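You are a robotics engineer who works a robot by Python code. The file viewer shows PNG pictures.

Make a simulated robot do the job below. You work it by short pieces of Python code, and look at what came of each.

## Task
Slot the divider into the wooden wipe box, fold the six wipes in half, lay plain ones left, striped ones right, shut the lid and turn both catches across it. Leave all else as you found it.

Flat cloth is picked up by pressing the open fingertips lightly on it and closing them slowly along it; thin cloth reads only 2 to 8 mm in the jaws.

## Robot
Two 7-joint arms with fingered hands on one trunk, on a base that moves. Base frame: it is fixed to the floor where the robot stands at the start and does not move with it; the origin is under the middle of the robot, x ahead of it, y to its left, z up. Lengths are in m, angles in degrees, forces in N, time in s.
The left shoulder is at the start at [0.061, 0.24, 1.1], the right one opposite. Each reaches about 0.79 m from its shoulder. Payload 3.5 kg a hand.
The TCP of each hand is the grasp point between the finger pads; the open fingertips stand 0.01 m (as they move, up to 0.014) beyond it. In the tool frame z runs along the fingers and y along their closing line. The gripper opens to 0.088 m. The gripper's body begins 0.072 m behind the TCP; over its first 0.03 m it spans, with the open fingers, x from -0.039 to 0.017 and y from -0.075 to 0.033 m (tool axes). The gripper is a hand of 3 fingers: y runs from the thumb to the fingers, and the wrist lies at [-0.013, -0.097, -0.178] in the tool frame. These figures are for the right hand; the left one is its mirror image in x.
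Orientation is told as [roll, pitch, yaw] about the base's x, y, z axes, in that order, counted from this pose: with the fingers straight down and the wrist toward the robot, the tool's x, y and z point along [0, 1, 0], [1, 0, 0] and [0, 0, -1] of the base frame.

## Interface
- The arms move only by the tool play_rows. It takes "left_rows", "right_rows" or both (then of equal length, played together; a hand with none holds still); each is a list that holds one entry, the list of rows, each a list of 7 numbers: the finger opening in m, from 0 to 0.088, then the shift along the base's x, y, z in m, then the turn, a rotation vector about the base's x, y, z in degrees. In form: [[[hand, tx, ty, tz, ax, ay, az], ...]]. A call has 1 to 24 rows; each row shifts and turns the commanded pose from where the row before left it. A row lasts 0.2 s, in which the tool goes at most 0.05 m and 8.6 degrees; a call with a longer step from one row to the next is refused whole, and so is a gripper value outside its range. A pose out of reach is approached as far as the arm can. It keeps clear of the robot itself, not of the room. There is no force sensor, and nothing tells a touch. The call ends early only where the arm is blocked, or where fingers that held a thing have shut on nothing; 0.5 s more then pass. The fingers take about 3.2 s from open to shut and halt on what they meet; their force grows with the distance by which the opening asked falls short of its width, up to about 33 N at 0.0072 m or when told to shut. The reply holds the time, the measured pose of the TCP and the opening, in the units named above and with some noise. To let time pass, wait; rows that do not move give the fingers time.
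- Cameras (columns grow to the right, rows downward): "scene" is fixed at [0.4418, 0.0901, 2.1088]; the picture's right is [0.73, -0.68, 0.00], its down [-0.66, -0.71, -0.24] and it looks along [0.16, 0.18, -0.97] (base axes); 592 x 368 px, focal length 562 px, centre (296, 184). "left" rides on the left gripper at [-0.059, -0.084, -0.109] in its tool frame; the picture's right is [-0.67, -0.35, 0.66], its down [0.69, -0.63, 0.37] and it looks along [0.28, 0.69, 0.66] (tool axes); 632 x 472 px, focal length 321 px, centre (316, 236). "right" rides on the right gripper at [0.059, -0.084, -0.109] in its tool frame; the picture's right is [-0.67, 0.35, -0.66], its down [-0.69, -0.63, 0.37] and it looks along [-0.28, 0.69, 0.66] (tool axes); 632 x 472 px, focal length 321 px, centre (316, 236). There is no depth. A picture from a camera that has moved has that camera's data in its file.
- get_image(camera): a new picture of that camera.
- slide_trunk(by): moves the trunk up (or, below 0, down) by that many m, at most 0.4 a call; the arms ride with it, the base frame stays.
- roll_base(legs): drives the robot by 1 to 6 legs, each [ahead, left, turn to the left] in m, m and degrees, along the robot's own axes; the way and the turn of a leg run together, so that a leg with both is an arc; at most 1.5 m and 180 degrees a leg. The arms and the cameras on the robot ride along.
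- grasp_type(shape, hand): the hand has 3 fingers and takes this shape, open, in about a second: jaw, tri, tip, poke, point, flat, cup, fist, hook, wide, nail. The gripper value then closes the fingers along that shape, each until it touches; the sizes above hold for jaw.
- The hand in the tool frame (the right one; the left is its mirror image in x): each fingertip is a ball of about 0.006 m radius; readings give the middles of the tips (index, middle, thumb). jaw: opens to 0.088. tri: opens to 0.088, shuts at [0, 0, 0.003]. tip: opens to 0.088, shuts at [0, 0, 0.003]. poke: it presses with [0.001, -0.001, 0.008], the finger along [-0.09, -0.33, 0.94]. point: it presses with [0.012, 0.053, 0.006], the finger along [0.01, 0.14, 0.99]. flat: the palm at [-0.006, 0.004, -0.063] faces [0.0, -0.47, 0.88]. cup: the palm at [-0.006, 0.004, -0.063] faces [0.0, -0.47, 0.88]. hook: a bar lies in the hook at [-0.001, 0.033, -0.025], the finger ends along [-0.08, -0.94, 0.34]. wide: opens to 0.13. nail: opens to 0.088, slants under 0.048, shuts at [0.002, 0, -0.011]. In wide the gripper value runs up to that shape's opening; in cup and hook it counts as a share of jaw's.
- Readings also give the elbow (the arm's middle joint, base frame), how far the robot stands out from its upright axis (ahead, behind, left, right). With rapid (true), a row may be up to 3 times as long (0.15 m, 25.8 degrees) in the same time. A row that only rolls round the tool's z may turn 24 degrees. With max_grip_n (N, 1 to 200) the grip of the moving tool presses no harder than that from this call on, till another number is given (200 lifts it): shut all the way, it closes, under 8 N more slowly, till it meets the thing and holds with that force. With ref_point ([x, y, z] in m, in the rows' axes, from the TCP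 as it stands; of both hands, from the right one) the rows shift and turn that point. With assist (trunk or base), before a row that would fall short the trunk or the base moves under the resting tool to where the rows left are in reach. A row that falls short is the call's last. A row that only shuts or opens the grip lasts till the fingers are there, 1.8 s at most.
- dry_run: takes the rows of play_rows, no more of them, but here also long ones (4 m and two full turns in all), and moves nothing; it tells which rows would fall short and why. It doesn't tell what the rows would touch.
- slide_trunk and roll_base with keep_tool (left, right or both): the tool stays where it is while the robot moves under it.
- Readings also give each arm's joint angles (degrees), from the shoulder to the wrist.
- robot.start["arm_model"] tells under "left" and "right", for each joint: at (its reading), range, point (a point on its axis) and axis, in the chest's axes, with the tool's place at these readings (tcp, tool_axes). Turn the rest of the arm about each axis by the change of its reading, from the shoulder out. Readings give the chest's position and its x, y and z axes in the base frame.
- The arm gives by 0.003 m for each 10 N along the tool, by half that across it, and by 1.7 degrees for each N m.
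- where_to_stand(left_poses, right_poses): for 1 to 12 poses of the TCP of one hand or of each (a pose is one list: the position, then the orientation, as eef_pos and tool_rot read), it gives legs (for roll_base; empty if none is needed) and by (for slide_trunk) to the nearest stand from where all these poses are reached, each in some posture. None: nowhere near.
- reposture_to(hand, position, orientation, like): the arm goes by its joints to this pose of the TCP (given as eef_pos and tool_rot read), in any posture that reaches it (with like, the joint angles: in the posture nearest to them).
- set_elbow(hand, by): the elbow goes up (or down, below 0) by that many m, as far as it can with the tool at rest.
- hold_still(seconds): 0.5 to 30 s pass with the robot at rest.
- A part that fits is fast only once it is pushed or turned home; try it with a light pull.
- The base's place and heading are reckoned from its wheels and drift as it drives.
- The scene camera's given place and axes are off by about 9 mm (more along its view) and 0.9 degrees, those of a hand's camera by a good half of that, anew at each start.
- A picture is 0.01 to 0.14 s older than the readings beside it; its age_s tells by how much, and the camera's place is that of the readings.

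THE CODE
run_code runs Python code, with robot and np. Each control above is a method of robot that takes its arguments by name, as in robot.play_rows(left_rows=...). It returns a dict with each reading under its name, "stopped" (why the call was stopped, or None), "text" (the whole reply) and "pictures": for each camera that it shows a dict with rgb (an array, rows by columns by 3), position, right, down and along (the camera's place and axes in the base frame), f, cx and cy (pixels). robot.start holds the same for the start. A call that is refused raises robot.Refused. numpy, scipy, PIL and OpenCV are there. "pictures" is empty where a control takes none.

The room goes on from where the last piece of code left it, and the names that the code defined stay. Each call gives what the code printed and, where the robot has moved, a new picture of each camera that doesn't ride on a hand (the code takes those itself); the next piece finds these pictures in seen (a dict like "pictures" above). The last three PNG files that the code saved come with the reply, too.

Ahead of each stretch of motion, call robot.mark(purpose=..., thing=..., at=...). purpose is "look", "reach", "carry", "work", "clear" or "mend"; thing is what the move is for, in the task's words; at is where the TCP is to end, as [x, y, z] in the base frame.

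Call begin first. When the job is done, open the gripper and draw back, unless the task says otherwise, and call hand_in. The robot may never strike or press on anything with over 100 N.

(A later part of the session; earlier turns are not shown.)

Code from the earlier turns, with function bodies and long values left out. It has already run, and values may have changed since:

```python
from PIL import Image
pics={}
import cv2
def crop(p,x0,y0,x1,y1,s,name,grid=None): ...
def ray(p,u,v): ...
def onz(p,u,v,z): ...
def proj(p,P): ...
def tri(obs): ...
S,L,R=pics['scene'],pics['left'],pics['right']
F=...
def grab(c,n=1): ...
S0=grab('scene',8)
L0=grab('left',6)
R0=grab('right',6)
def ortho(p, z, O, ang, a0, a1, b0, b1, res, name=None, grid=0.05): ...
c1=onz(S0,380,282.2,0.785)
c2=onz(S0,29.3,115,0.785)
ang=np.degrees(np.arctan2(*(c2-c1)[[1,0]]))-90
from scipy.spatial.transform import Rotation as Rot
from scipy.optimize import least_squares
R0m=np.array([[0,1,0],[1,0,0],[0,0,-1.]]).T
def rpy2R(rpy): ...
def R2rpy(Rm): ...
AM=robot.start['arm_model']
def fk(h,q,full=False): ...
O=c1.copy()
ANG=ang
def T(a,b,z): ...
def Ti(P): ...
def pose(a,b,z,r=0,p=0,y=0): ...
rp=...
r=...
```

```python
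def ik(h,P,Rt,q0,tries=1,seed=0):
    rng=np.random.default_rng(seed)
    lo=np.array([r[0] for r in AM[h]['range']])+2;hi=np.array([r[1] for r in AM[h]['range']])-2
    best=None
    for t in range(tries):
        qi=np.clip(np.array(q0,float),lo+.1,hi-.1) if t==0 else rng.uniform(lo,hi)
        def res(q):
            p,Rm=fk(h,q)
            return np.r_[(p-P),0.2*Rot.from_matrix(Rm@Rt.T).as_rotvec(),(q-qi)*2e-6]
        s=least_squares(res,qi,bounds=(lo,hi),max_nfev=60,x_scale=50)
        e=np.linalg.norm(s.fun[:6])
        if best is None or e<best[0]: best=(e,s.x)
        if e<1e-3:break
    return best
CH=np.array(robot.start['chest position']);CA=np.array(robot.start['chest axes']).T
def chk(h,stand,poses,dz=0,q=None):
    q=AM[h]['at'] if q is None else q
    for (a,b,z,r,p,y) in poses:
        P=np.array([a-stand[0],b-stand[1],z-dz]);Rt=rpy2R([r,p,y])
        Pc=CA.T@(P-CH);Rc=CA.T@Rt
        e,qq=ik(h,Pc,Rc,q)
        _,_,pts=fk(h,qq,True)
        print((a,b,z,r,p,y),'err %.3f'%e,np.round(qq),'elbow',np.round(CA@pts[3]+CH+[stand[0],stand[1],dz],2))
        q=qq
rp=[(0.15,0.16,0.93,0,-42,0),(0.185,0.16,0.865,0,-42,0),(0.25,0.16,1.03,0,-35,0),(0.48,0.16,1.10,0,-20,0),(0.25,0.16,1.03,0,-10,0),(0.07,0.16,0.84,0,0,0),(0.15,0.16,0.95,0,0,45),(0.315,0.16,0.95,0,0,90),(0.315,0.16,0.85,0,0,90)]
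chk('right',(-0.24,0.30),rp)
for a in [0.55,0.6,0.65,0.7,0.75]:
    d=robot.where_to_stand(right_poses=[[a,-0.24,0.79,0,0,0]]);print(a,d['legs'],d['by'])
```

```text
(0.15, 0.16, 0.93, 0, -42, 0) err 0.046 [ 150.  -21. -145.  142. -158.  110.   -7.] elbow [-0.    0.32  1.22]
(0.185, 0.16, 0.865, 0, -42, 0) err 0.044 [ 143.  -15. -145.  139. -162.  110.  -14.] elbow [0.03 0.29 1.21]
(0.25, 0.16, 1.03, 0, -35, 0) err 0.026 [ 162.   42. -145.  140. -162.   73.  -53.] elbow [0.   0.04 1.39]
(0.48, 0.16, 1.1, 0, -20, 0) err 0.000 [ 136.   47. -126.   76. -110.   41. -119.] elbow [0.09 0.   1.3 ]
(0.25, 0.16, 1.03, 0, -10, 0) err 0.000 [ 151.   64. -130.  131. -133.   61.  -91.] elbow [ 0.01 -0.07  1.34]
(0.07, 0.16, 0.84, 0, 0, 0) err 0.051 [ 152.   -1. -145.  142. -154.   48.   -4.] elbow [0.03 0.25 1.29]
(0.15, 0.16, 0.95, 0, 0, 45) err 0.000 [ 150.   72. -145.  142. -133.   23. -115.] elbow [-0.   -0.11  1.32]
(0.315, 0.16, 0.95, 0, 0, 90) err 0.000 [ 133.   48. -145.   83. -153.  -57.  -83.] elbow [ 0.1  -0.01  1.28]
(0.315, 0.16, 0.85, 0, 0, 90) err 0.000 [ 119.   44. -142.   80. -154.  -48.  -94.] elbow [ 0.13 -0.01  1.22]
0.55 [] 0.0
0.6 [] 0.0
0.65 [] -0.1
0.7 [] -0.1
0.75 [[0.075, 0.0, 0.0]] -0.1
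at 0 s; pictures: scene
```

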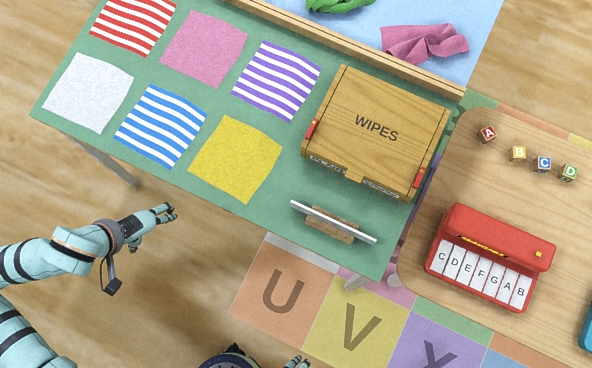

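```python
NAT={'left':np.array([20,50,40,100,110,-70,70.]),'right':np.array([20,50,-40,100,-110,70,-70.])}
def sols(h,stand,ps,dz=0,n=10,CHx=None,CAx=None):
    a,b,z,r,p,y=ps
    ch=CH if CHx is None else CHx; ca=CA if CAx is None else CAx
    P=np.array([a-stand[0],b-stand[1],z-dz]);Rt=rpy2R([r,p,y])
    Pc=ca.T@(P-ch);Rc=ca.T@Rt
    out=[]
    rng=np.random.default_rng(1)
    for t in range(n):
        q0=NAT[h]+(rng.normal(0,35,7) if t else 0)
        e,q=ik(h,Pc,Rc,q0)
        _,_,pts=fk(h,q,True)
        out.append((e,q,ca@pts[3]+ch+[stand[0],stand[1],dz]))
    return out
for ps in rp:
    print(ps)
    for e,q,el in sols('right',(-0.26,0.30),ps,n=4): print('   %.3f'%e,np.round(q),np.round(el,2))
```

```text
(0.15, 0.16, 0.93, 0, -42, 0)
   0.109 [  -5.   33.   -3.  142. -162.   36. -170.] [-0.24 -0.1   0.85]
   0.109 [  -5.   33.   -3.  142. -162.   36. -170.] [-0.24 -0.1   0.85]
   0.109 [  -5.   33.   -3.  142. -162.   36. -170.] [-0.24 -0.1   0.85]
   0.109 [  -5.   33.   -3.  142. -162.   36. -170.] [-0.24 -0.1   0.85]
(0.185, 0.16, 0.865, 0, -42, 0)
   0.103 [  -5.   30.   -8.  132. -162.   26. -170.] [-0.24 -0.09  0.84]
   0.103 [  -5.   30.   -8.  132. -162.   26. -170.] [-0.24 -0.09  0.84]
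   0.103 [  -5.   30.   -8.  132. -162.   26. -170.] [-0.24 -0.09  0.84]
   0.103 [  -5.   30.   -8.  132. -162.   26. -170.] [-0.24 -0.09  0.84]
(0.25, 0.16, 1.03, 0, -35, 0)
   0.025 [ 160.   44. -145.  136. -162.   71.  -55.] [-0.01  0.03  1.38]
   0.025 [ 160.   44. -145.  136. -162.   71.  -55.] [-0.01  0.03  1.38]
   0.025 [ 160.   44. -145.  136. -162.   71.  -55.] [-0.01  0.03  1.38]
   0.025 [ 160.   44. -145.  136. -162.   71.  -55.] [-0.01  0.03  1.38]
(0.48, 0.16, 1.1, 0, -20, 0)
   0.000 [ 104.   47.  -69.   69. -146.   72. -148.] [ 0.11 -0.03  1.18]
   0.000 [ 105.   47.  -69.   69. -145.   72. -147.] [ 0.11 -0.03  1.18]
   0.000 [ 111.   49.  -82.   69. -136.   66. -141.] [ 0.1  -0.03  1.2 ]
   0.000 [ 100.   45.  -59.   69. -153.   78. -153.] [ 0.12 -0.03  1.15]
(0.25, 0.16, 1.03, 0, -10, 0)
   0.000 [  96.   68.  -64.  127. -155.  103. -130.] [ 0.05 -0.13  1.17]
   0.000 [  94.   67.  -62.  127. -156.  105. -131.] [ 0.06 -0.13  1.16]
   0.000 [ 102.   70.  -72.  127. -151.   98. -125.] [ 0.05 -0.13  1.19]
   0.000 [  93.   67.  -60.  127. -157.  106. -133.] [ 0.06 -0.13  1.16]
(0.07, 0.16, 0.84, 0, 0, 0)
   0.040 [ 142.   17. -145.  142. -158.   58.  -25.] [0.07 0.15 1.29]
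   0.040 [ 142.   17. -145.  142. -158.   58.  -25.] [0.07 0.15 1.29]
   0.040 [ 142.   17. -145.  142. -158.   58.  -25.] [0.07 0.15 1.29]
   0.040 [ 142.   17. -145.  142. -158.   58.  -25.] [0.07 0.15 1.29]
(0.15, 0.16, 0.95, 0, 0, 45)
   0.000 [  81.   81.  -62.  139. -124.   65. -159.] [-0.01 -0.19  1.14]
   0.038 [ 147.   71. -145.  128.  -57.   15.  170.] [-0.01 -0.11  1.31]
   0.000 [ 101.   84.  -86.  139. -122.   53. -152.] [-0.01 -0.18  1.19]
   0.000 [  66.   76.  -44.  138. -129.   77. -166.] [-0.   -0.19  1.09]
(0.315, 0.16, 0.95, 0, 0, 90)
   0.000 [  76.   48.  -41.   76. -110.  100.   99.] [ 0.09 -0.08  1.05]
   0.000 [ 84.  54. -59.  76. -91.  87. 101.] [ 0.09 -0.09  1.1 ]
   0.000 [ 126.   49. -136.   76. -162.  -60.  -75.] [ 0.09 -0.03  1.25]
   0.000 [  69.   38.  -22.   75. -134.  118.   90.] [ 0.09 -0.05  1.01]
(0.315, 0.16, 0.85, 0, 0, 90)
   0.000 [  66.   42.  -39.   73. -114.   94.   95.] [ 0.08 -0.07  1.  ]
   0.000 [ 76.  51. -62.  74. -90.  77.  98.] [ 0.08 -0.09  1.05]
   0.000 [ 115.   45. -135.   73. -162.  -52.  -86.] [ 0.11 -0.02  1.2 ]
   0.000 [  61.   35.  -26.   73. -131.  105.   89.] [ 0.07 -0.05  0.97]
at 0 s; pictures: none, as the robot has not moved
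```

```python
def gsols(h,stand,ps,dz=0,n=14,CHx=None,CAx=None):
    a,b,z,r,p,y=ps
    ch=CH if CHx is None else CHx; ca=CA if CAx is None else CAx
    P=np.array([a-stand[0],b-stand[1],z-dz]);Rt=rpy2R([r,p,y])
    Pc=ca.T@(P-ch);Rc=ca.T@Rt
    out=[];rng=np.random.default_rng(1)
    for t in range(n):
        q0=NAT[h]+rng.normal(0,25,7);q0[4:]=rng.uniform(-160,160,3)
        e,q=ik(h,Pc,Rc,q0)
        if e<0.002:
            _,_,pts=fk(h,q,True)
            out.append((e,q,ca@pts[3]+ch+[stand[0],stand[1],dz]))
    return out
import time;t0=time.time()
for ps in [rp[1],rp[2],rp[3],rp[5],rp[8],(0.42,0.4,0.79,0,0,20),(0.05,0.4,0.79,0,0,20)]:
    print(ps)
    for e,q,el in gsols('right',(-0.26,0.30),ps,n=10): print('   %.3f'%e,np.round(q),np.round(el,2))
print(time.time()-t0)
```

```text
(0.185, 0.16, 0.865, 0, -42, 0)
   0.000 [  94.   47. -123.  140.   45. -146. -170.] [ 0.11 -0.05  1.1 ]
   0.000 [  7.  24. -34. 139. -17. -74.  69.] [-0.18 -0.05  0.81]
   0.000 [  94.   47. -123.  140.   45. -146. -170.] [ 0.11 -0.05  1.1 ]
   0.000 [  38.   51.  -65.  140.   -1. -108.  117.] [-0.04 -0.14  0.92]
   0.000 [  45.   53.  -72.  140.  109.  113. -129.] [-0.01 -0.14  0.94]
   0.000 [ -9. -12. -19. 138. 146.  48. 170.] [-0.27  0.13  0.81]
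   0.000 [ 16.  35. -42. 139. -13. -86.  85.] [-0.14 -0.09  0.84]
(0.25, 0.16, 1.03, 0, -35, 0)
   0.000 [  46.   21.  -17.  139.   39. -127.   77.] [ 0.02 -0.01  0.88]
   0.000 [  50.   32.  -23.  139.   46. -127.   89.] [ 0.03 -0.05  0.91]
   0.000 [  81.   65.  -61.  141.  162.  114. -129.] [ 0.05 -0.14  1.11]
   0.000 [ 44.  11. -12. 139. 126. 124. 157.] [0.01 0.04 0.86]
   0.000 [ 47.  24. -18. 139. 131. 127. 170.] [ 0.02 -0.02  0.89]
   0.000 [  56.   44.  -31.  139.   52. -126.  102.] [ 0.05 -0.09  0.96]
(0.48, 0.16, 1.1, 0, -20, 0)
   0.000 [ 105.   47.  -70.   69. -145.   72. -147.] [ 0.11 -0.03  1.18]
   0.000 [ 123.   48. -104.   69. -121.   53. -131.] [ 0.09 -0.01  1.25]
   0.000 [ 89.  35. -33.  68.  58. -90.  63.] [ 0.13 -0.    1.1 ]
   0.000 [ 121.   49. -100.   69. -124.   55. -133.] [ 0.09 -0.02  1.24]
   0.000 [ 87.  30. -24.  68.  53. -94.  59.] [0.13 0.01 1.08]
   0.000 [ 84.   8.  12.  68. 144.  99. 158.] [0.12 0.11 1.04]
   0.000 [ 84.  10.   8.  68. 147.  99. 160.] [0.12 0.09 1.04]
   0.000 [ 112.   49.  -84.   69. -135.   64. -140.] [ 0.1  -0.03  1.21]
   0.000 [ 92.  38. -41.  68.  63. -87.  66.] [ 0.12 -0.01  1.11]
(0.07, 0.16, 0.84, 0, 0, 0)
(0.315, 0.16, 0.85, 0, 0, 90)
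   0.000 [ 119.   40. -145.   73. -147.  -53.  -94.] [0.11 0.   1.21]
   0.000 [  59.   29.  -17.   73.  112. -115.  -21.] [ 0.07 -0.03  0.95]
   0.000 [ 78.  51. -65.  74. 135. -75. -40.] [ 0.09 -0.09  1.06]
   0.000 [  60.   32.  -20.   73.  113. -111.  -22.] [ 0.07 -0.04  0.95]
   0.000 [ 59.   5.  19.  73. 150. 153.  41.] [0.06 0.08 0.92]
   0.000 [ 58.   8.  14.  73. 162. 147.  49.] [0.06 0.06 0.92]
   0.000 [ 58.   8.  14.  73. 162. 147.  49.] [0.06 0.06 0.92]
   0.000 [ 115.   45. -135.   73. -162.  -52.  -86.] [ 0.11 -0.02  1.2 ]
   0.000 [ 74.  50. -59.  74. 131. -79. -37.] [ 0.08 -0.09  1.04]
(0.42, 0.4, 0.79, 0, 0, 20)
(0.05, 0.4, 0.79, 0, 0, 20)
   0.000 [ 113.    6. -109.  118. -162.   90.  -74.] [0.11 0.18 1.14]
   0.000 [ 161.  -20. -126.  117.   55.  -39. -170.] [-0.06  0.32  1.25]
   0.000 [  11.  -15.  -55.  117.    9. -117.   64.] [-0.18  0.16  0.81]
   0.000 [ 114.    6. -109.  118. -161.   89.  -73.] [0.11 0.18 1.15]
   0.000 [  44.    3.  -68.  118.   49. -136.  113.] [-0.02  0.1   0.84]
   0.000 [  54.    7.  -73.  118.  137.  135. -156.] [0.03 0.09 0.88]
   0.000 [ 13. -13. -56. 117. 111. 119. 166.] [-0.17  0.16  0.81]
   0.000 [ 20.  -9. -58. 117. 113. 125. 170.] [-0.14  0.14  0.81]
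   0.000 [ 118.    4. -111.  118. -159.   85.  -69.] [0.1  0.19 1.16]
   0.000 [  33.   -1.  -63.  118.   37. -133.   99.] [-0.07  0.11  0.82]
3.3378214836120605
at 0 s; pictures: none, as the robot has not moved
```

```python
def ikc(h,Pc,Rc,q0,wq=3e-5,wl=0.02):
    lo=np.array([r[0] for r in AM[h]['range']]);hi=np.array([r[1] for r in AM[h]['range']])
    def res(q):
        p,Rm=fk(h,q)
        m=np.maximum(0,25-np.minimum(q-lo,hi-q))/25; m[3]=0
        return np.r_[(p-Pc)*5,Rot.from_matrix(Rm@Rc.T).as_rotvec(),(q-q0)*wq,wl*m**2]
    s=least_squares(res,np.clip(q0,lo+1.1,hi-1.1),bounds=(lo+1,hi-1),max_nfev=50,x_scale=50)
    return np.linalg.norm(s.fun[:6])/5,s.x
def path(h,stand,poses,q,CHx=None,CAx=None,sub=4,verbose=True,head=0):
    ch=CH if CHx is None else CHx; ca=CA if CAx is None else CAx
    q=np.array(q,float);prev=None;worst=0
    Hd=Rot.from_euler('z',head,degrees=True).as_matrix()
    for ps in poses:
        ps=np.array(ps,float)
        seq=[ps] if prev is None else [prev+(ps-prev)*k/sub for k in range(1,sub+1)]
        em=0
        for s in seq:
            P=Hd.T@np.array([s[0]-stand[0],s[1]-stand[1],s[2]]);Rt=Hd.T@rpy2R(s[3:])
            e,q=ikc(h,ca.T@(P-ch),ca.T@Rt,q);em=max(em,e)
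        _,_,pts=fk(h,q,True)
        if verbose: print(ps,'err %.3f'%em,np.round(q),'elbow',np.round(Hd@(ca@pts[3]+ch)+[stand[0],stand[1],0],2))
        prev=ps;worst=max(worst,em)
    return worst,q
rp=[(0.15,0.16,0.95,0,-42,0),(0.185,0.16,0.865,0,-42,0),(0.25,0.16,1.03,0,-38,0),(0.48,0.16,1.10,0,-32,0),(0.25,0.16,1.03,0,-10,0),(0.07,0.16,0.84,0,0,0),(0.07,0.16,0.92,0,0,0),(0.18,0.16,0.95,0,0,45),(0.315,0.16,0.95,0,0,90),(0.315,0.16,0.85,0,0,90)]
for st in [(-0.29,0.20),(-0.30,0.28)]:
    print(st);path('right',st,rp,[30,40,-50,130,10,-100,90])
print('leg FR foot',Ti(onz(S0,349,288,0)),'leg FL foot',Ti(onz(S0,135,185,0)),'low table leg',Ti(onz(S0,392,281,0)))
for z in [0.4,0.5]: print(Ti(onz(S0,415,293,z)),Ti(onz(S0,397,265,z)))
```

```text
(-0.29, 0.2)
[  0.15   0.16   0.95   0.   -42.     0.  ] err 0.000 [  37.   15.  -51.  138.    1. -120.   88.] elbow [-0.06 -0.08  0.84]
[  0.185   0.16    0.865   0.    -42.      0.   ] err 0.000 [  36.   24.  -58.  125.   -7. -104.   99.] elbow [-0.06 -0.12  0.85]
[  0.25   0.16   1.03   0.   -38.     0.  ] err 0.000 [  55.   12.  -31.  124.   23. -121.   81.] elbow [ 0.02 -0.04  0.9 ]
[  0.48   0.16   1.1    0.   -32.     0.  ] err 0.000 [ 90.  17. -27.  58.  29. -77.  63.] elbow [ 0.1  -0.01  1.07]
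[  0.25   0.16   1.03   0.   -10.     0.  ] err 0.000 [  64.  -13.   -4.  110.   42. -153.   76.] elbow [0.01 0.08 0.93]
[0.07 0.16 0.84 0.   0.   0.  ] err 0.000 [  18.   -7.  -38.  135.   30. -147.   84.] elbow [-0.17  0.02  0.8 ]
[0.07 0.16 0.92 0.   0.   0.  ] err 0.012 [  22.  -22.  -34.  139.   31. -163.   80.] elbow [-0.16  0.1   0.83]
[ 0.18  0.16  0.95  0.    0.   45.  ] err 0.012 [  54.   15.  -16.  119.   94. -142.   66.] elbow [ 0.02 -0.06  0.9 ]
[ 0.315  0.16   0.95   0.     0.    90.   ] err 0.000 [  77.    8.    3.   60.   99. -135.   -7.] elbow [ 0.08 -0.01  1.  ]
[ 0.315  0.16   0.85   0.     0.    90.   ] err 0.000 [  68.    5.    3.   57.   86. -121.  -25.] elbow [ 0.06 -0.    0.95]
(-0.3, 0.28)
[  0.15   0.16   0.95   0.   -42.     0.  ] err 0.008 [  3. -21. -22. 143. -11. -68.  14.] elbow [-0.25  0.16  0.82]
[  0.185   0.16    0.865   0.    -42.      0.   ] err 0.000 [  6.   4. -24. 131. -17. -61.  45.] elbow [-0.23  0.03  0.79]
[  0.25   0.16   1.03   0.   -38.     0.  ] err 0.000 [  44.    0.   -9.  130.   16. -107.   47.] elbow [-0.04  0.07  0.85]
[  0.48   0.16   1.1    0.   -32.     0.  ] err 0.000 [ 83.  13.  -2.  63.  20. -77.  41.] elbow [0.08 0.06 1.04]
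[  0.25   0.16   1.03   0.   -10.     0.  ] err 0.000 [  63.  -11.    9.  115.   42. -152.   61.] elbow [0.01 0.15 0.93]
[0.07 0.16 0.84 0.   0.   0.  ] err 0.000 [  13.   -3.  -23.  143.   37. -143.   70.] elbow [-0.2   0.07  0.8 ]
[0.07 0.16 0.92 0.   0.   0.  ] err 0.021 [  24.  -22.  -17.  143.   35. -163.   66.] elbow [-0.15  0.17  0.83]
[ 0.18  0.16  0.95  0.    0.   45.  ] err 0.034 [  49.  -22.   20.  124.   70. -163.   29.] elbow [-0.06  0.18  0.88]
[ 0.315  0.16   0.95   0.     0.    90.   ] err 0.000 [  75.   18.    3.   59.  109. -140.   -8.] elbow [0.07 0.03 1.  ]
[ 0.315  0.16   0.85   0.     0.    90.   ] err 0.000 [  66.   13.    5.   56.   94. -127.  -27.] elbow [0.05 0.03 0.96]
leg FR foot [0.0304 0.014  0.    ] leg FL foot [0.0306 0.9217 0.    ] low table leg [ 0.1226 -0.1194  0.    ]
[ 0.0647 -0.1469  0.4   ] [ 0.1181 -0.0656  0.4   ]
[ 0.0511 -0.1303  0.5   ] [ 0.1014 -0.0538  0.5   ]
at 0 s; pictures: none, as the robot has not moved
```

```python
def show(r):
    print({k:(np.round(v,4).tolist() if not isinstance(v,str) and v is not None else v) for k,v in r.items() if k in('stopped','time_s','left_eef_pos','left_tool_rot','left_gripper_width','right_eef_pos','right_tool_rot','right_gripper_width','left_elbow','right_elbow','left_joint angles','right_joint angles','robot x, y, heading','chest position','trunk travel left (down, up)','stands out')})
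robot.mark(purpose='reach',thing='lid of the wipe box',at=list(T(0.15,0.16,0.95)))
last=robot.roll_base(legs=[[0.317,0.061,21.7]])
print(last['text'])
S1=grab('scene',4);L1=grab('left',4);R1=grab('right',4)
Image.fromarray(L1['rgb']).resize((1264,944),Image.BICUBIC).save('l.png');Image.fromarray(R1['rgb']).resize((1264,944),Image.BICUBIC).save('r.png')
print(Ti(list(last['robot x, y, heading'][:2])+[0]))
```

```text
time_s: 2.7
left_eef_pos: [0.4591, 0.6196, 1.0326]
left_tool_rot: [-0.2, 0.1, 22.4]
left_gripper_width: 0.0875
left_shape: jaw
left_fingertips: [[-0.0047, 0.0487, 0.0028], [0.0087, 0.0499, 0.0024], [-0.0001, -0.05, 0.0015]]
left_joint angles: [-19.6, 79.1, 61.1, 135.0, 119.4, -104.0, 64.6]
left_elbow: [0.113, 0.625, 1.075]
right_eef_pos: [0.5949, 0.2767, 1.0298]
right_tool_rot: [-0.1, 0.1, 22.5]
right_gripper_width: 0.0877
right_shape: jaw
right_fingertips: [[0.005, 0.0489, 0.0022], [-0.0091, 0.0503, 0.0024], [-0.0004, -0.05, 0.0009]]
right_joint angles: [129.3, 35.3, -78.0, 129.0, -132.7, 112.6, -94.8]
right_elbow: [0.705, 0.028, 1.28]
trunk travel left (down, up): [-0.183, 0.271]
robot x, y, heading: [0.2916, 0.1165, 22.4]
stands out: [0.43, 0.25, 0.61, 0.31]
chest position: [0.3205, 0.129, 1.1038]
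chest axes: [[0.9064, 0.3743, -0.1956], [-0.382, 0.9242, -0.0017], [0.1801, 0.0763, 0.9807]]
[-0.2974  0.2165  0.    ]
at 3 s; pictures: scene, l.png, r.png
```

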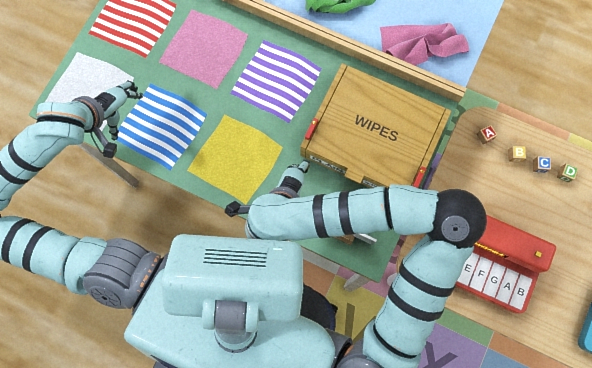

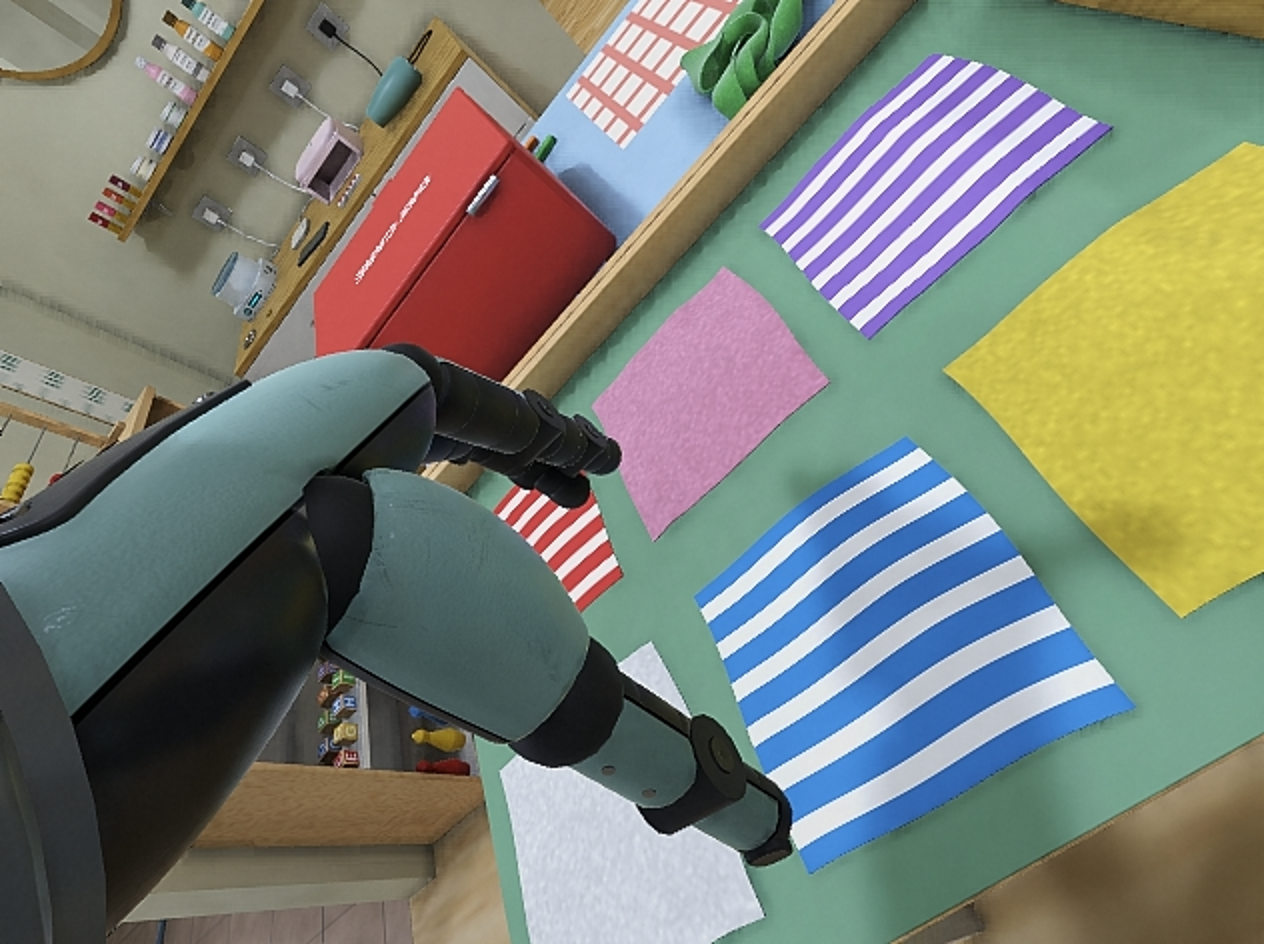

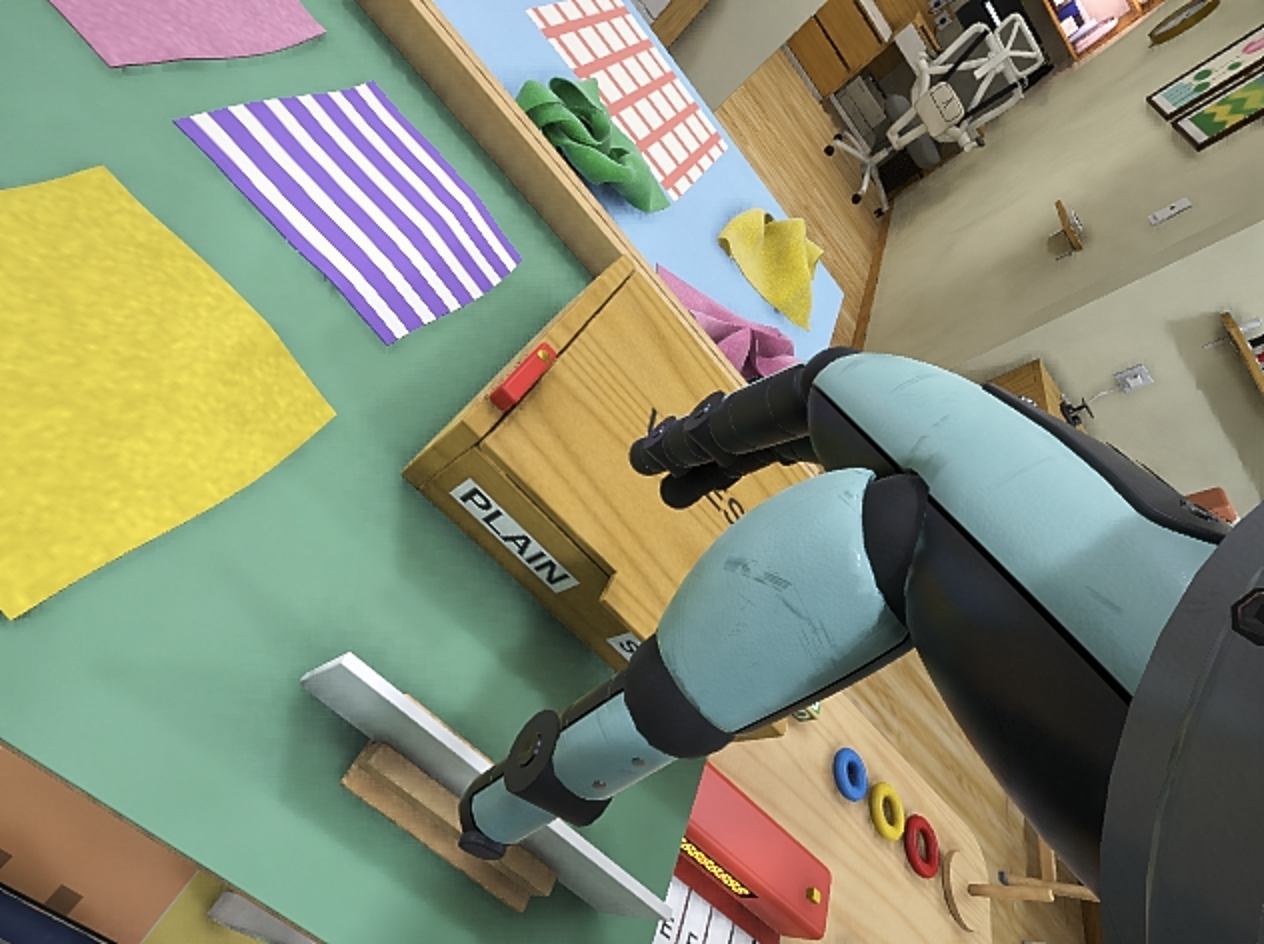

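```python
def refine(p,u,v,win=3):
    im=p['rgb'].astype(np.float32)
    g=((im[...,1]-0.5*(im[...,0]+im[...,2])))
    # distance from table green, saturating
    x,y=int(u),int(v)
    pt=np.array([[[u-0.5,v-0.5]]],np.float32)
    hsv=cv2.cvtColor(p['rgb'],cv2.COLOR_RGB2LAB).astype(np.float32)
    ch=hsv[...,1].copy()
    q=cv2.cornerSubPix(ch,pt.copy(),(win,win),(-1,-1),(3,40,0.01))[0,0]+0.5
    return q
OBS={}
def add(name,p,u,v,s=0.7): OBS.setdefault(name,[]).append((p,u,v,s))
for p,st in[(S0,0),(L0,0),(R0,0),(S1,1),(L1,1),(R1,1)]: p['stand']=st
for n,(u,v) in dict(purBR=(938,55),purFR=(1111,128),purFL=(868,339),purBL=(762,229),pinBR=(724,268),pinFR=(829,381),pinFL=(654,540),pinBL=(592,408),yelBR=(1246,142),yelBL=(944,371),yelFL=(1184,617),bluBR=(905,436),bluBL=(695,597),bluFL=(810,873),bluFR=(1136,707),whiBR=(651,642),whiBL=(500,772),whiFR=(765,916),redFR=(622,575)).items(): add('w'+n,L1,u/2,v/2)
for n,(u,v) in dict(purFL=(174,122),purBL=(372,81),purBR=(521,260),purFR=(389,345),pinFR=(110,66),pinBR=(326,34),yelBL=(104,167),yelBR=(336,413),yelFR=(10,619)).items(): add('w'+n,R1,u/2,v/2)
for n,(u,v) in dict(purBR=(562,75),purFR=(713,153),purFL=(526,461),yelBR=(811,159),yelFR=(1091,309),yelFL=(811,725),yelBL=(596,484),bluFL=(517,1259),bluBL=(366,904),whiBR=(316,1000),redFR=(276,909),redFL=(99,1221),pinBR=(364,396)).items(): add('w'+n,L0,130+u/4,140+v/4)
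for n,(u,v) in dict(whiBL=(231,156),whiBR=(402,233),whiFR=(302,404),whiFL=(125,320),bluBL=(451,250),bluBR=(622,343),bluFR=(514,512),bluFL=(339,413),yelBL=(673,343),yelBR=(848,440),yelFR=(739,613),yelFL=(562,512),redFL=(264,101),redFR=(438,175),redBR=(529,14),pinBL=(575,29),pinBR=(744,102),pinFR=(651,268),pinFL=(477,188),purBL=(791,120),purBR=(965,204),purFR=(868,369),purFL=(692,281)).items(): add('w'+n,S0,u/3,v/3,0.5)
mp={id(S):S0,id(L):L0,id(R):R0}
for k,v in F.items():
    if k[:3] in('yel','pur'): continue
    for p,u,w in v: add(k,mp[id(p)],u,w,0.9)
crop(R1,130,110,400,472,4,'a.png',20)
crop(R1,290,190,370,270,10,'b.png',10)
crop(L1,250,190,330,270,10,'c.png',10)
for p in (L1,R1):
    h=p['cam'];Rt=rpy2R(last[h+'_tool_rot']);P=np.array(last[h+'_eef_pos'])
    print(h,[proj(p,P+Rt@np.array(t)) for t in last[h+'_fingertips']])
```

```text
left [array([300.5928, 227.0014]), array([284.2971, 241.5343]), array([377.7949, 405.1124])]
right [array([333.354 , 225.3439]), array([349.7869, 240.8901]), array([258.5986, 404.7755])]
at 3 s; pictures: a.png, b.png, c.png
```

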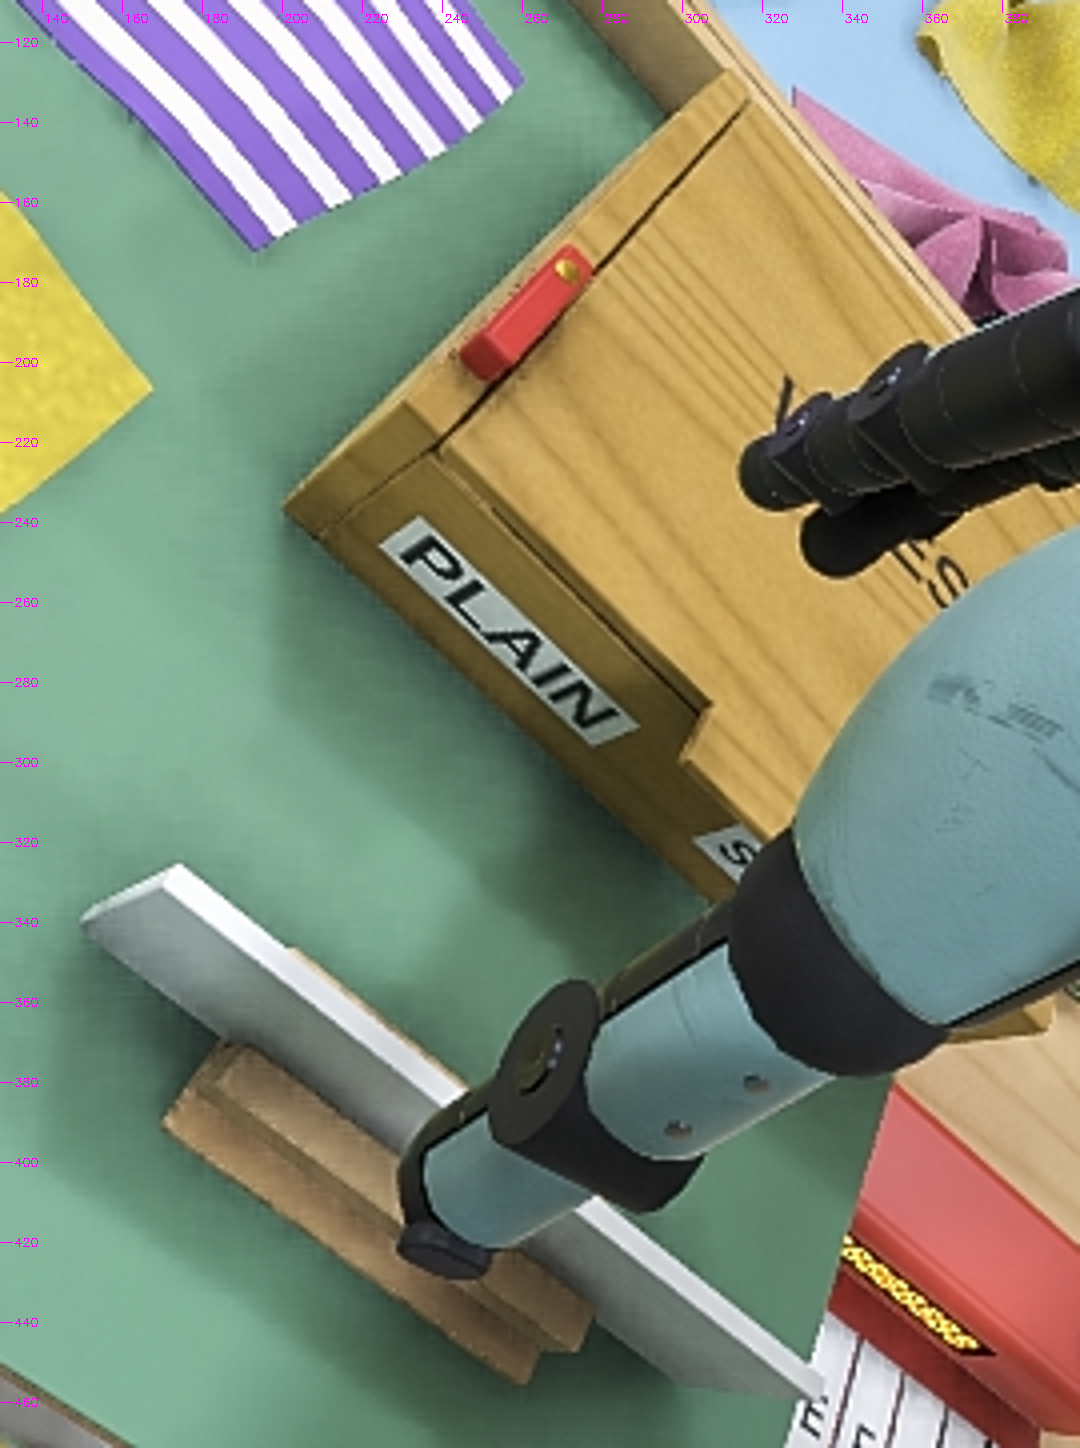

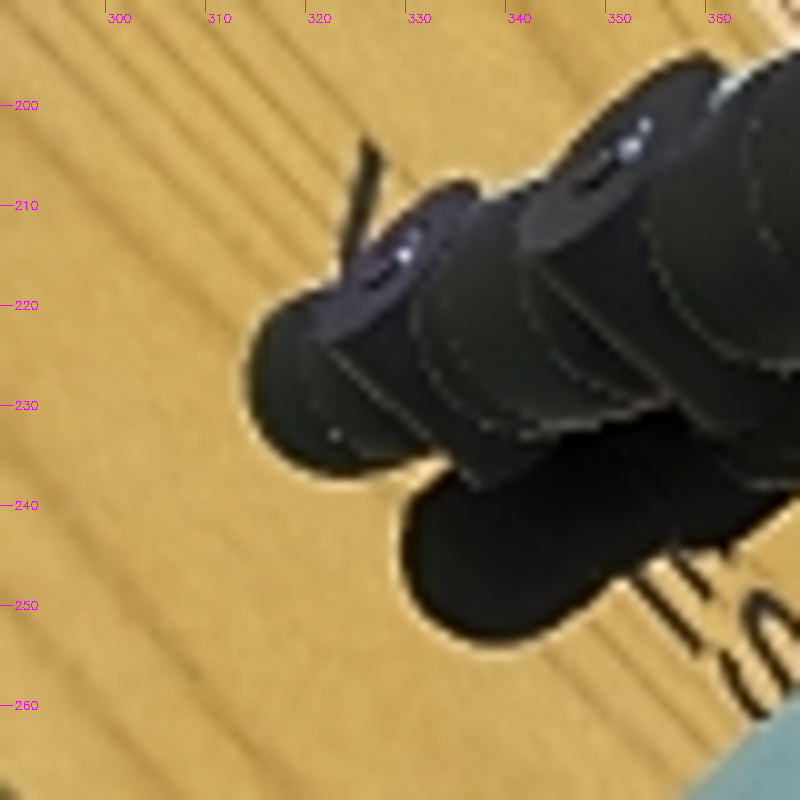

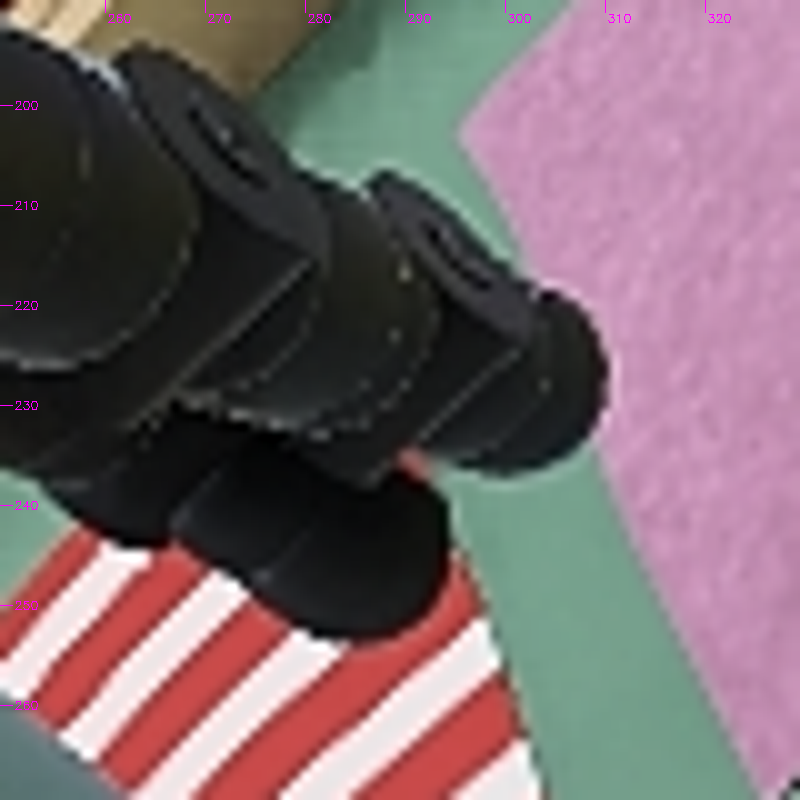

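```python
for n,(u,v) in dict(boxFLb=(201,237.8),boxFLt=(231.3,210.3),boxBLt=(311.8,127),pinL=(271.8,177.3),tabL=(302.3,299.3),standFL=(170.5,391.5),standFR=(261.8,456.3),divTL=(173,328),divBL=(150.5,340.5),divTR=(335,457.5)).items(): add(n,R1,u,v,0.9)
TIPS=[]
for p,uv in ((L1,[(300.7,227.2),(285.0,244.0)]),(R1,[(323.8,227.6),(339.4,244.6)])):
    h=p['cam'];Rt=rpy2R(last[h+'_tool_rot']);P=np.array(last[h+'_eef_pos'])
    for t,q in zip(last[h+'_fingertips'],uv): TIPS.append((p,P+Rt@np.array(t),q))
CAL={'left':np.zeros(6),'right':np.zeros(6),'scene':np.zeros(6)}
DR={0:np.zeros(3),1:np.zeros(3)}
def cor(p,cal=None,dr=None):
    cal=CAL if cal is None else cal; dr=DR if dr is None else dr
    c=cal[p['cam']]
    M=np.array([p['right'],p['down'],p['along']],float).T
    U,_,Vt=np.linalg.svd(M);M=U@Vt
    pos=np.array(p['position'])+M@c[:3];M=M@Rot.from_rotvec(c[3:]).as_matrix()
    if p['cam']!='scene':
        d=dr[p['stand']];Z=Rot.from_rotvec([0,0,d[2]]).as_matrix();piv=np.array([0.3,0.12,0])
        pos=Z@(pos-piv)+piv+[d[0],d[1],0];M=Z@M
    q=dict(p);q.update(position=pos,right=M[:,0],down=M[:,1],along=M[:,2]);return q
def bundle(ref=1,free=(0,),verbose=True):
    names=[k for k,v in OBS.items() if len(v)>=2]
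    X0=np.array([PTS[k] if k in PTS else tri([(cor(p),u,v) for p,u,v,s in OBS[k]])[0] for k in names])
    ims={id(o[0]):o[0] for k in names for o in OBS[k]}
    for t in TIPS: ims[id(t[0])]=t[0]
    nf=len(free)
    def unpack(x):
        cal={'left':x[0:6],'right':x[6:12],'scene':x[12:18]};dr=dict(DR)
        for i,s in enumerate(free): dr[s]=x[19+3*i:22+3*i]
        return cal,dr,x[18],x[19+3*nf:].reshape(-1,3)
    def res(x,det=False):
        cal,dr,zt,X=unpack(x);C={i:cor(p,cal,dr) for i,p in ims.items()}
        r=[];D={}
        for k,P in zip(names,X):
            e=[(proj(C[id(p)],P)-[u,v])/s for p,u,v,s in OBS[k]];r+=e;D[k]=e
            if k[0]=='w': r.append([(P[2]-zt)/0.001])
        for p,P,q in TIPS:
            e=(proj(cor(p,cal,{p['stand']:np.zeros(3)}),P)-q)/1.2;r.append(e);D.setdefault('tips',[]).append(e)
        for c in('left','right'): r+=[cal[c][:3]/0.0035,cal[c][3:]/np.radians(0.35)]
        r+=[cal['scene'][:3]/0.008,cal['scene'][3:]/np.radians(0.6)]
        for s in free: r.append(dr[s]/[0.004,0.004,np.radians(0.4)])
        return D if det else np.concatenate(r)
    x0=np.r_[CAL['left'],CAL['right'],CAL['scene'],0.785,np.concatenate([DR[s] for s in free]),X0.ravel()]
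    s=least_squares(res,x0,loss='soft_l1',f_scale=1.5,x_scale=0.005,max_nfev=25)
    cal,dr,zt,X=unpack(s.x);CAL.update(cal);DR.update(dr);PTS.update(dict(zip(names,X)))
    D=res(s.x,True)
    if verbose:
        for c in cal: print(c,cal[c][:3]*1000,np.degrees(cal[c][3:]))
        print('drift',{k:(v[:2]*1000,np.degrees(v[2])) for k,v in dr.items()},'zt',zt,'cost',s.cost)
        for k in names: print(k,Ti(PTS[k]),np.round([np.linalg.norm(e) for e in D[k]],1))
        print(np.round(D['tips'],1))
    return zt
PTS={}
t0=time.time();ZT=bundle();print(time.time()-t0)
```

```text
left [ 0.1857 -1.0551 -0.5224] [-0.0089 -0.1216 -0.3901]
right [ 4.1633 -0.9344 -1.1228] [0.2432 0.3951 0.1593]
scene [ 3.244   2.0538 -1.9627] [-0.4901 -0.346   0.4648]
drift {0: (array([-0.9597, -3.6554]), np.float64(0.06262239588510325)), 1: (array([0., 0.]), np.float64(0.0))} zt 0.8013279339569306 cost 28.47061990048104
wpurBR [0.4064 0.3441 0.8008] [1.8 0.9 0.2 2. ]
wpurFR [0.2431 0.3557 0.8012] [0.3 0.4 0.2 0.8]
wpurFL [0.2508 0.5221 0.801 ] [0.9 0.2 0.2 0.9]
wpurBL [0.4158 0.5112 0.8013] [1.4 1.  0.8]
wpinBR [0.4144 0.5535 0.8015] [0.4 0.7 1.5 0.6]
wpinFR [0.246  0.5583 0.8021] [0.8 0.8 1.1]
wpinFL [0.2487 0.7232 0.8015] [0.6 0.6]
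wpinBL [0.4148 0.7187 0.8012] [0.8 0.9]
wyelBR [0.1794 0.3435 0.8016] [0.5 0.5 0.3 0.8]
wyelBL [0.1949 0.5094 0.8015] [0.6 0.6 0.3 1. ]
wyelFL [0.0284 0.5259 0.8016] [0.5 0.6 0.3]
wbluBR [0.1779 0.5495 0.8014] [0.6 1.1]
wbluBL [0.1893 0.7156 0.8011] [0.2 0.5 0.5]
wbluFL [0.0238 0.7297 0.801 ] [0.6 0.6 1.1]
wbluFR [0.0116 0.5632 0.801 ] [0.5 1.5]
wwhiBR [0.1852 0.7604 0.8012] [0.2 0.2 0.4]
wwhiBL [0.1854 0.9269 0.8013] [0.1 0.1]
wwhiFR [0.0187 0.7623 0.8014] [0.2 0.4]
wredFR [0.245  0.7595 0.8014] [0.7 0.4 0.5]
wyelFR [0.0142 0.361  0.8016] [0.3 0.6 0.5]
wredFL [0.2424 0.9265 0.8012] [0.6 0.8]
divTL [0.0585 0.2614 0.8604] [0.3 0.3 0.5 0.1]
divTR [0.0568 0.0502 0.8587] [0.1 0.2 0.1]
divBL [0.0562 0.261  0.8062] [1.  0.8 1.5 0.2]
boxFLb [0.1781 0.2936 0.8021] [0.3 0.2 0.3]
boxFLt [0.1782 0.2947 0.8777] [0.5 0.2 0.3]
boxBLt [0.4064 0.2933 0.8778] [0.7 0.6 0.5]
boxFRt [0.1761 0.0167 0.8771] [0.1 0.1]
boxFRb [0.179  0.0175 0.7991] [0.2 0.4 0.4]
boxBRt [0.4071 0.0151 0.8756] [0.1 0.2]
tabL [0.1583 0.1746 0.8767] [1.  0.5 0.6 0.5]
tabR [0.16   0.1355 0.8762] [0.4 0.6 0.2]
tabcorner [-0.0176  0.0008  0.7957] [0.1 0.1]
pinL [0.2382 0.2887 0.8964] [0.1 0.7 0.3]
pinR [0.2384 0.0223 0.8936] [0.4 0.5]
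standFL [0.0326 0.2161 0.8037] [0.8 0.7 0.2 0.2]
standFR [0.0324 0.0973 0.8037] [0.  0.8 1.1 0.8]
[[ 0.3  1.3]
 [-0.3 -0.8]
 [-0.1  0.7]
 [ 0.7 -0.7]]
2.125337600708008
at 3 s; pictures: none, as the robot has not moved
```

```python
def Zr(d): return Rot.from_euler('z',d,degrees=True).as_matrix()
def chestT(r=None):
    r=last if r is None else r
    ch=Ti(r['chest position']);ca=Zr(-ANG)@np.array(r['chest axes']).T
    return ch,ca
def fkT(h,q,r=None):
    ch,ca=chestT(r);P,Rt,pts=fk(h,q,True)
    return ca@P+ch,ca@Rt,pts@ca.T+ch
def ik_elbow(h,ps,q0,ez,r=None):
    ch,ca=chestT(r);Pc=ca.T@(np.array(ps[:3])-ch);Rc=ca.T@rpy2R(ps[3:])
    lo=np.array([x[0] for x in AM[h]['range']]);hi=np.array([x[1] for x in AM[h]['range']])
    def res(q):
        p,Rm,pts=fk(h,q,True)
        return np.r_[(p-Pc)*5,Rot.from_matrix(Rm@Rc.T).as_rotvec(),0.1*((ca@pts[3]+ch)[2]-ez)]
    s=least_squares(res,np.clip(q0,lo+1.1,hi-1.1),bounds=(lo+1,hi-1),x_scale=50)
    return np.linalg.norm(s.fun[:6])/5,s.x
def pathT(h,poses,q,r=None,**k):
    ch,ca=chestT(r);return path(h,(0,0),poses,q,CHx=ch,CAx=ca,**k)
for ps in [(0.14,0.155,0.97,0,-45,0),(0.183,0.155,0.874,0,-45,0),(0.07,0.155,0.85,0,0,0)]:
  for ez in [0.88,0.92,0.96,1.0,1.05]:
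    e,q=ik_elbow('right',ps,np.array([37,25,-51,138,1,-120,88.]),ez);print(ps,ez,round(e,4),np.round(q),np.round(fkT('right',q)[2][3],2))
e,qg=ik_elbow('right',(0.14,0.155,0.97,0,-45,0),np.array([37,25,-51,138,1,-120,88.]),0.95)
q0=np.array(last['right_joint angles'])
for s in np.linspace(0,1,11):
    P,Rt,pts=fkT('right',q0+(qg-q0)*s);print(round(s,1),P,'wrist',pts[5],'cam',P+Rt@[0.059,-0.084,-0.109])
```

```text
(0.14, 0.155, 0.97, 0, -45, 0) 0.88 0.0003 [  34.   16.  -48.  143.   -3. -116.   81.] [-0.08 -0.06  0.83]
(0.14, 0.155, 0.97, 0, -45, 0) 0.92 0.0006 [  35.   17.  -49.  143.   -1. -118.   84.] [-0.07 -0.07  0.84]
(0.14, 0.155, 0.97, 0, -45, 0) 0.96 0.001 [  37.   19.  -50.  143.    1. -121.   88.] [-0.06 -0.08  0.84]
(0.14, 0.155, 0.97, 0, -45, 0) 1.0 0.0014 [  39.   21.  -51.  143.    4. -124.   92.] [-0.05 -0.08  0.85]
(0.14, 0.155, 0.97, 0, -45, 0) 1.05 0.0019 [  43.   23.  -54.  143.    9. -129.   99.] [-0.04 -0.09  0.86]
(0.183, 0.155, 0.874, 0, -45, 0) 0.88 0.0 [  43.   33.  -63.  128.   -3. -110.  111.] [-0.04 -0.14  0.88]
(0.183, 0.155, 0.874, 0, -45, 0) 0.92 0.0 [  53.   38.  -73.  128.    8. -120.  126.] [-0.   -0.14  0.92]
(0.183, 0.155, 0.874, 0, -45, 0) 0.96 0.0 [  63.   40.  -83.  128.   19. -129.  140.] [ 0.03 -0.14  0.96]
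(0.183, 0.155, 0.874, 0, -45, 0) 1.0 0.0 [  73.   40.  -93.  128.   30. -136.  155.] [ 0.06 -0.13  1.  ]
(0.183, 0.155, 0.874, 0, -45, 0) 1.05 0.0 [  84.   39. -103.  128.   42. -143.  171.] [ 0.08 -0.11  1.04]
(0.07, 0.155, 0.85, 0, 0, 0) 0.88 0.0 [   7.  -22.  -31.  138.    9. -130.   51.] [-0.22  0.1   0.82]
(0.07, 0.155, 0.85, 0, 0, 0) 0.92 0.0 [   7.  -22.  -31.  138.    9. -130.   51.] [-0.22  0.1   0.82]
(0.07, 0.155, 0.85, 0, 0, 0) 0.96 0.0 [   7.  -22.  -31.  138.    9. -130.   51.] [-0.22  0.1   0.82]
(0.07, 0.155, 0.85, 0, 0, 0) 1.0 0.0 [   7.  -22.  -31.  138.    9. -130.   51.] [-0.22  0.1   0.82]
(0.07, 0.155, 0.85, 0, 0, 0) 1.05 0.0 [   7.  -22.  -31.  138.    9. -130.   51.] [-0.22  0.1   0.82]
0.0 [0.0411 0.2518 1.0318] wrist [-0.0556  0.238   1.2096] cam [-0.0438  0.3097  1.1407]
0.1 [-0.0235  0.2968  0.9946] wrist [-0.0485  0.2326  1.1855] cam [-0.061   0.3198  1.1378]
0.2 [-0.0982  0.3349  1.0005] wrist [-0.044   0.2261  1.1629] cam [-0.0656  0.3225  1.1461]
0.3 [-0.1518  0.3618  1.0498] wrist [-0.0415  0.2187  1.1421] cam [-0.0524  0.3178  1.1527]
0.4 [-0.1599  0.3744  1.122 ] wrist [-0.0404  0.2104  1.1228] cam [-0.0282  0.3073  1.1455]
0.5 [-0.1173  0.3709  1.1857] wrist [-0.0405  0.2013  1.1049] cam [-0.0058  0.2938  1.122 ]
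0.6 [-0.0394  0.3508  1.2136] wrist [-0.0414  0.1914  1.0882] cam [0.0056 0.2798 1.0897]
0.7 [0.0463 0.3157 1.1943] wrist [-0.0432  0.1806  1.0723] cam [0.0065 0.2665 1.0586]
0.8 [0.1132 0.2687 1.1341] wrist [-0.0457  0.169   1.0569] cam [0.0037 0.2529 1.0332]
0.9 [0.1452 0.2139 1.0519] wrist [-0.0491  0.1566  1.0419] cam [0.0029 0.2364 1.0111]
1.0 [0.1405 0.1555 0.9698] wrist [-0.0538  0.1434  1.027 ] cam [0.0041 0.2148 0.9873]
at 3 s; pictures: none, as the robot has not moved
```

```python
robot.mark(purpose='reach',thing='lid of the wipe box',at=list(T(0.14,0.155,0.96)))
TR=[(0,last['chest position'],last['chest axes'],last['robot x, y, heading'])]
last=robot.slide_trunk(by=0.09);show(last)
TR.append((0.09,last['chest position'],last['chest axes'],last['robot x, y, heading']))
print(chestT())
for ps in [(0.14,0.155,0.96,0,-45,0),(0.183,0.155,0.874,0,-45,0),(0.46,0.155,1.11,0,-35,0),(0.06,0.155,0.85,0,0,0),(0.06,0.155,0.93,0,0,0),(0.293,0.155,0.86,0,0,90)]:
  for ez in [0.92,0.98,1.05]:
    e,q=ik_elbow('right',ps,np.array([37,35,-51,128,10,-110,100.]),ez);print(ps,ez,round(e,4),np.round(q),np.round(fkT('right',q)[2][3],2))
```

```text
{'stopped': None, 'time_s': 4.4, 'left_eef_pos': [0.4599, 0.62, 1.121], 'left_tool_rot': [-0.1, 0.1, 22.4], 'left_gripper_width': 0.0875, 'left_joint angles': [-28.3, 87.9, 54.2, 130.3, 111.6, -89.3, 59.7], 'left_elbow': [0.092, 0.618, 1.214], 'right_eef_pos': [0.5964, 0.2774, 1.1186], 'right_tool_rot': [-0.1, 0.0, 22.4], 'right_gripper_width': 0.0877, 'right_joint angles': [133.3, 36.0, -92.2, 125.2, -121.9, 90.9, -88.3], 'right_elbow': [0.648, 0.005, 1.419], 'trunk travel left (down, up)': [-0.273, 0.181], 'robot x, y, heading': [0.2915, 0.1164, 22.4], 'stands out': [0.41, 0.25, 0.61, 0.31], 'chest position': [0.2903, 0.1168, 1.198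]}
(array([-0.2985,  0.2173,  1.198 ]), array([[ 0.9959, -0.0144,  0.0896],
       [ 0.0141,  0.9999,  0.0032],
       [-0.0896, -0.0019,  0.996 ]]))
(0.14, 0.155, 0.96, 0, -45, 0) 0.92 0.0 [ 19.  22. -52. 127. -21. -90.  88.] [-0.16 -0.11  0.92]
(0.14, 0.155, 0.96, 0, -45, 0) 0.98 0.0 [  37.   33.  -68.  128.   -3. -112.  115.] [-0.07 -0.14  0.98]
(0.14, 0.155, 0.96, 0, -45, 0) 1.05 0.0 [  56.   37.  -86.  128.   17. -130.  142.] [-0.01 -0.14  1.05]
(0.183, 0.155, 0.874, 0, -45, 0) 0.92 0.0 [ 19.  21. -52. 107. -32. -75.  98.] [-0.16 -0.1   0.92]
(0.183, 0.155, 0.874, 0, -45, 0) 0.98 0.0 [ 39.  32. -74. 108. -13. -98. 124.] [-0.07 -0.13  0.98]
(0.183, 0.155, 0.874, 0, -45, 0) 1.05 0.0 [  59.   34.  -96.  108.    9. -116.  150.] [ 0.   -0.12  1.05]
(0.46, 0.155, 1.11, 0, -35, 0) 0.92 0.0001 [ 70.  -4.   9.  58.  -6. -58.  36.] [0.03 0.06 1.09]
(0.46, 0.155, 1.11, 0, -35, 0) 0.98 0.0001 [ 70.  -4.   9.  58.  -6. -58.  36.] [0.03 0.06 1.09]
(0.46, 0.155, 1.11, 0, -35, 0) 1.05 0.0 [ 70.  -4.   9.  58.  -6. -58.  36.] [0.03 0.06 1.09]
(0.06, 0.155, 0.85, 0, 0, 0) 0.92 0.0 [  20.   20.  -48.  126.   36. -123.   99.] [-0.15 -0.1   0.92]
(0.06, 0.155, 0.85, 0, 0, 0) 0.98 0.0 [  38.   32.  -64.  126.   49. -123.  122.] [-0.07 -0.14  0.98]
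(0.06, 0.155, 0.85, 0, 0, 0) 1.05 0.0 [  55.   38.  -81.  127.   56. -117.  138.] [-0.01 -0.14  1.05]
(0.06, 0.155, 0.93, 0, 0, 0) 0.92 0.0 [  24.   12.  -40.  134.   57. -153.  110.] [-0.13 -0.05  0.92]
(0.06, 0.155, 0.93, 0, 0, 0) 0.98 0.0 [  40.   27.  -52.  134.   74. -151.  134.] [-0.06 -0.11  0.98]
(0.06, 0.155, 0.93, 0, 0, 0) 1.05 0.0 [  54.   37.  -66.  135.   77. -139.  143.] [-0.01 -0.14  1.05]
(0.293, 0.155, 0.86, 0, 0, 90) 0.92 0.0002 [  63.    3.   11.   37.   70. -105.  -49.] [0.02 0.02 1.06]
(0.293, 0.155, 0.86, 0, 0, 90) 0.98 0.0001 [  63.    3.   11.   37.   70. -105.  -49.] [0.02 0.02 1.06]
(0.293, 0.155, 0.86, 0, 0, 90) 1.05 0.0 [  63.    3.   11.   37.   70. -105.  -49.] [0.02 0.02 1.06]
at 4 s; pictures: scene
```

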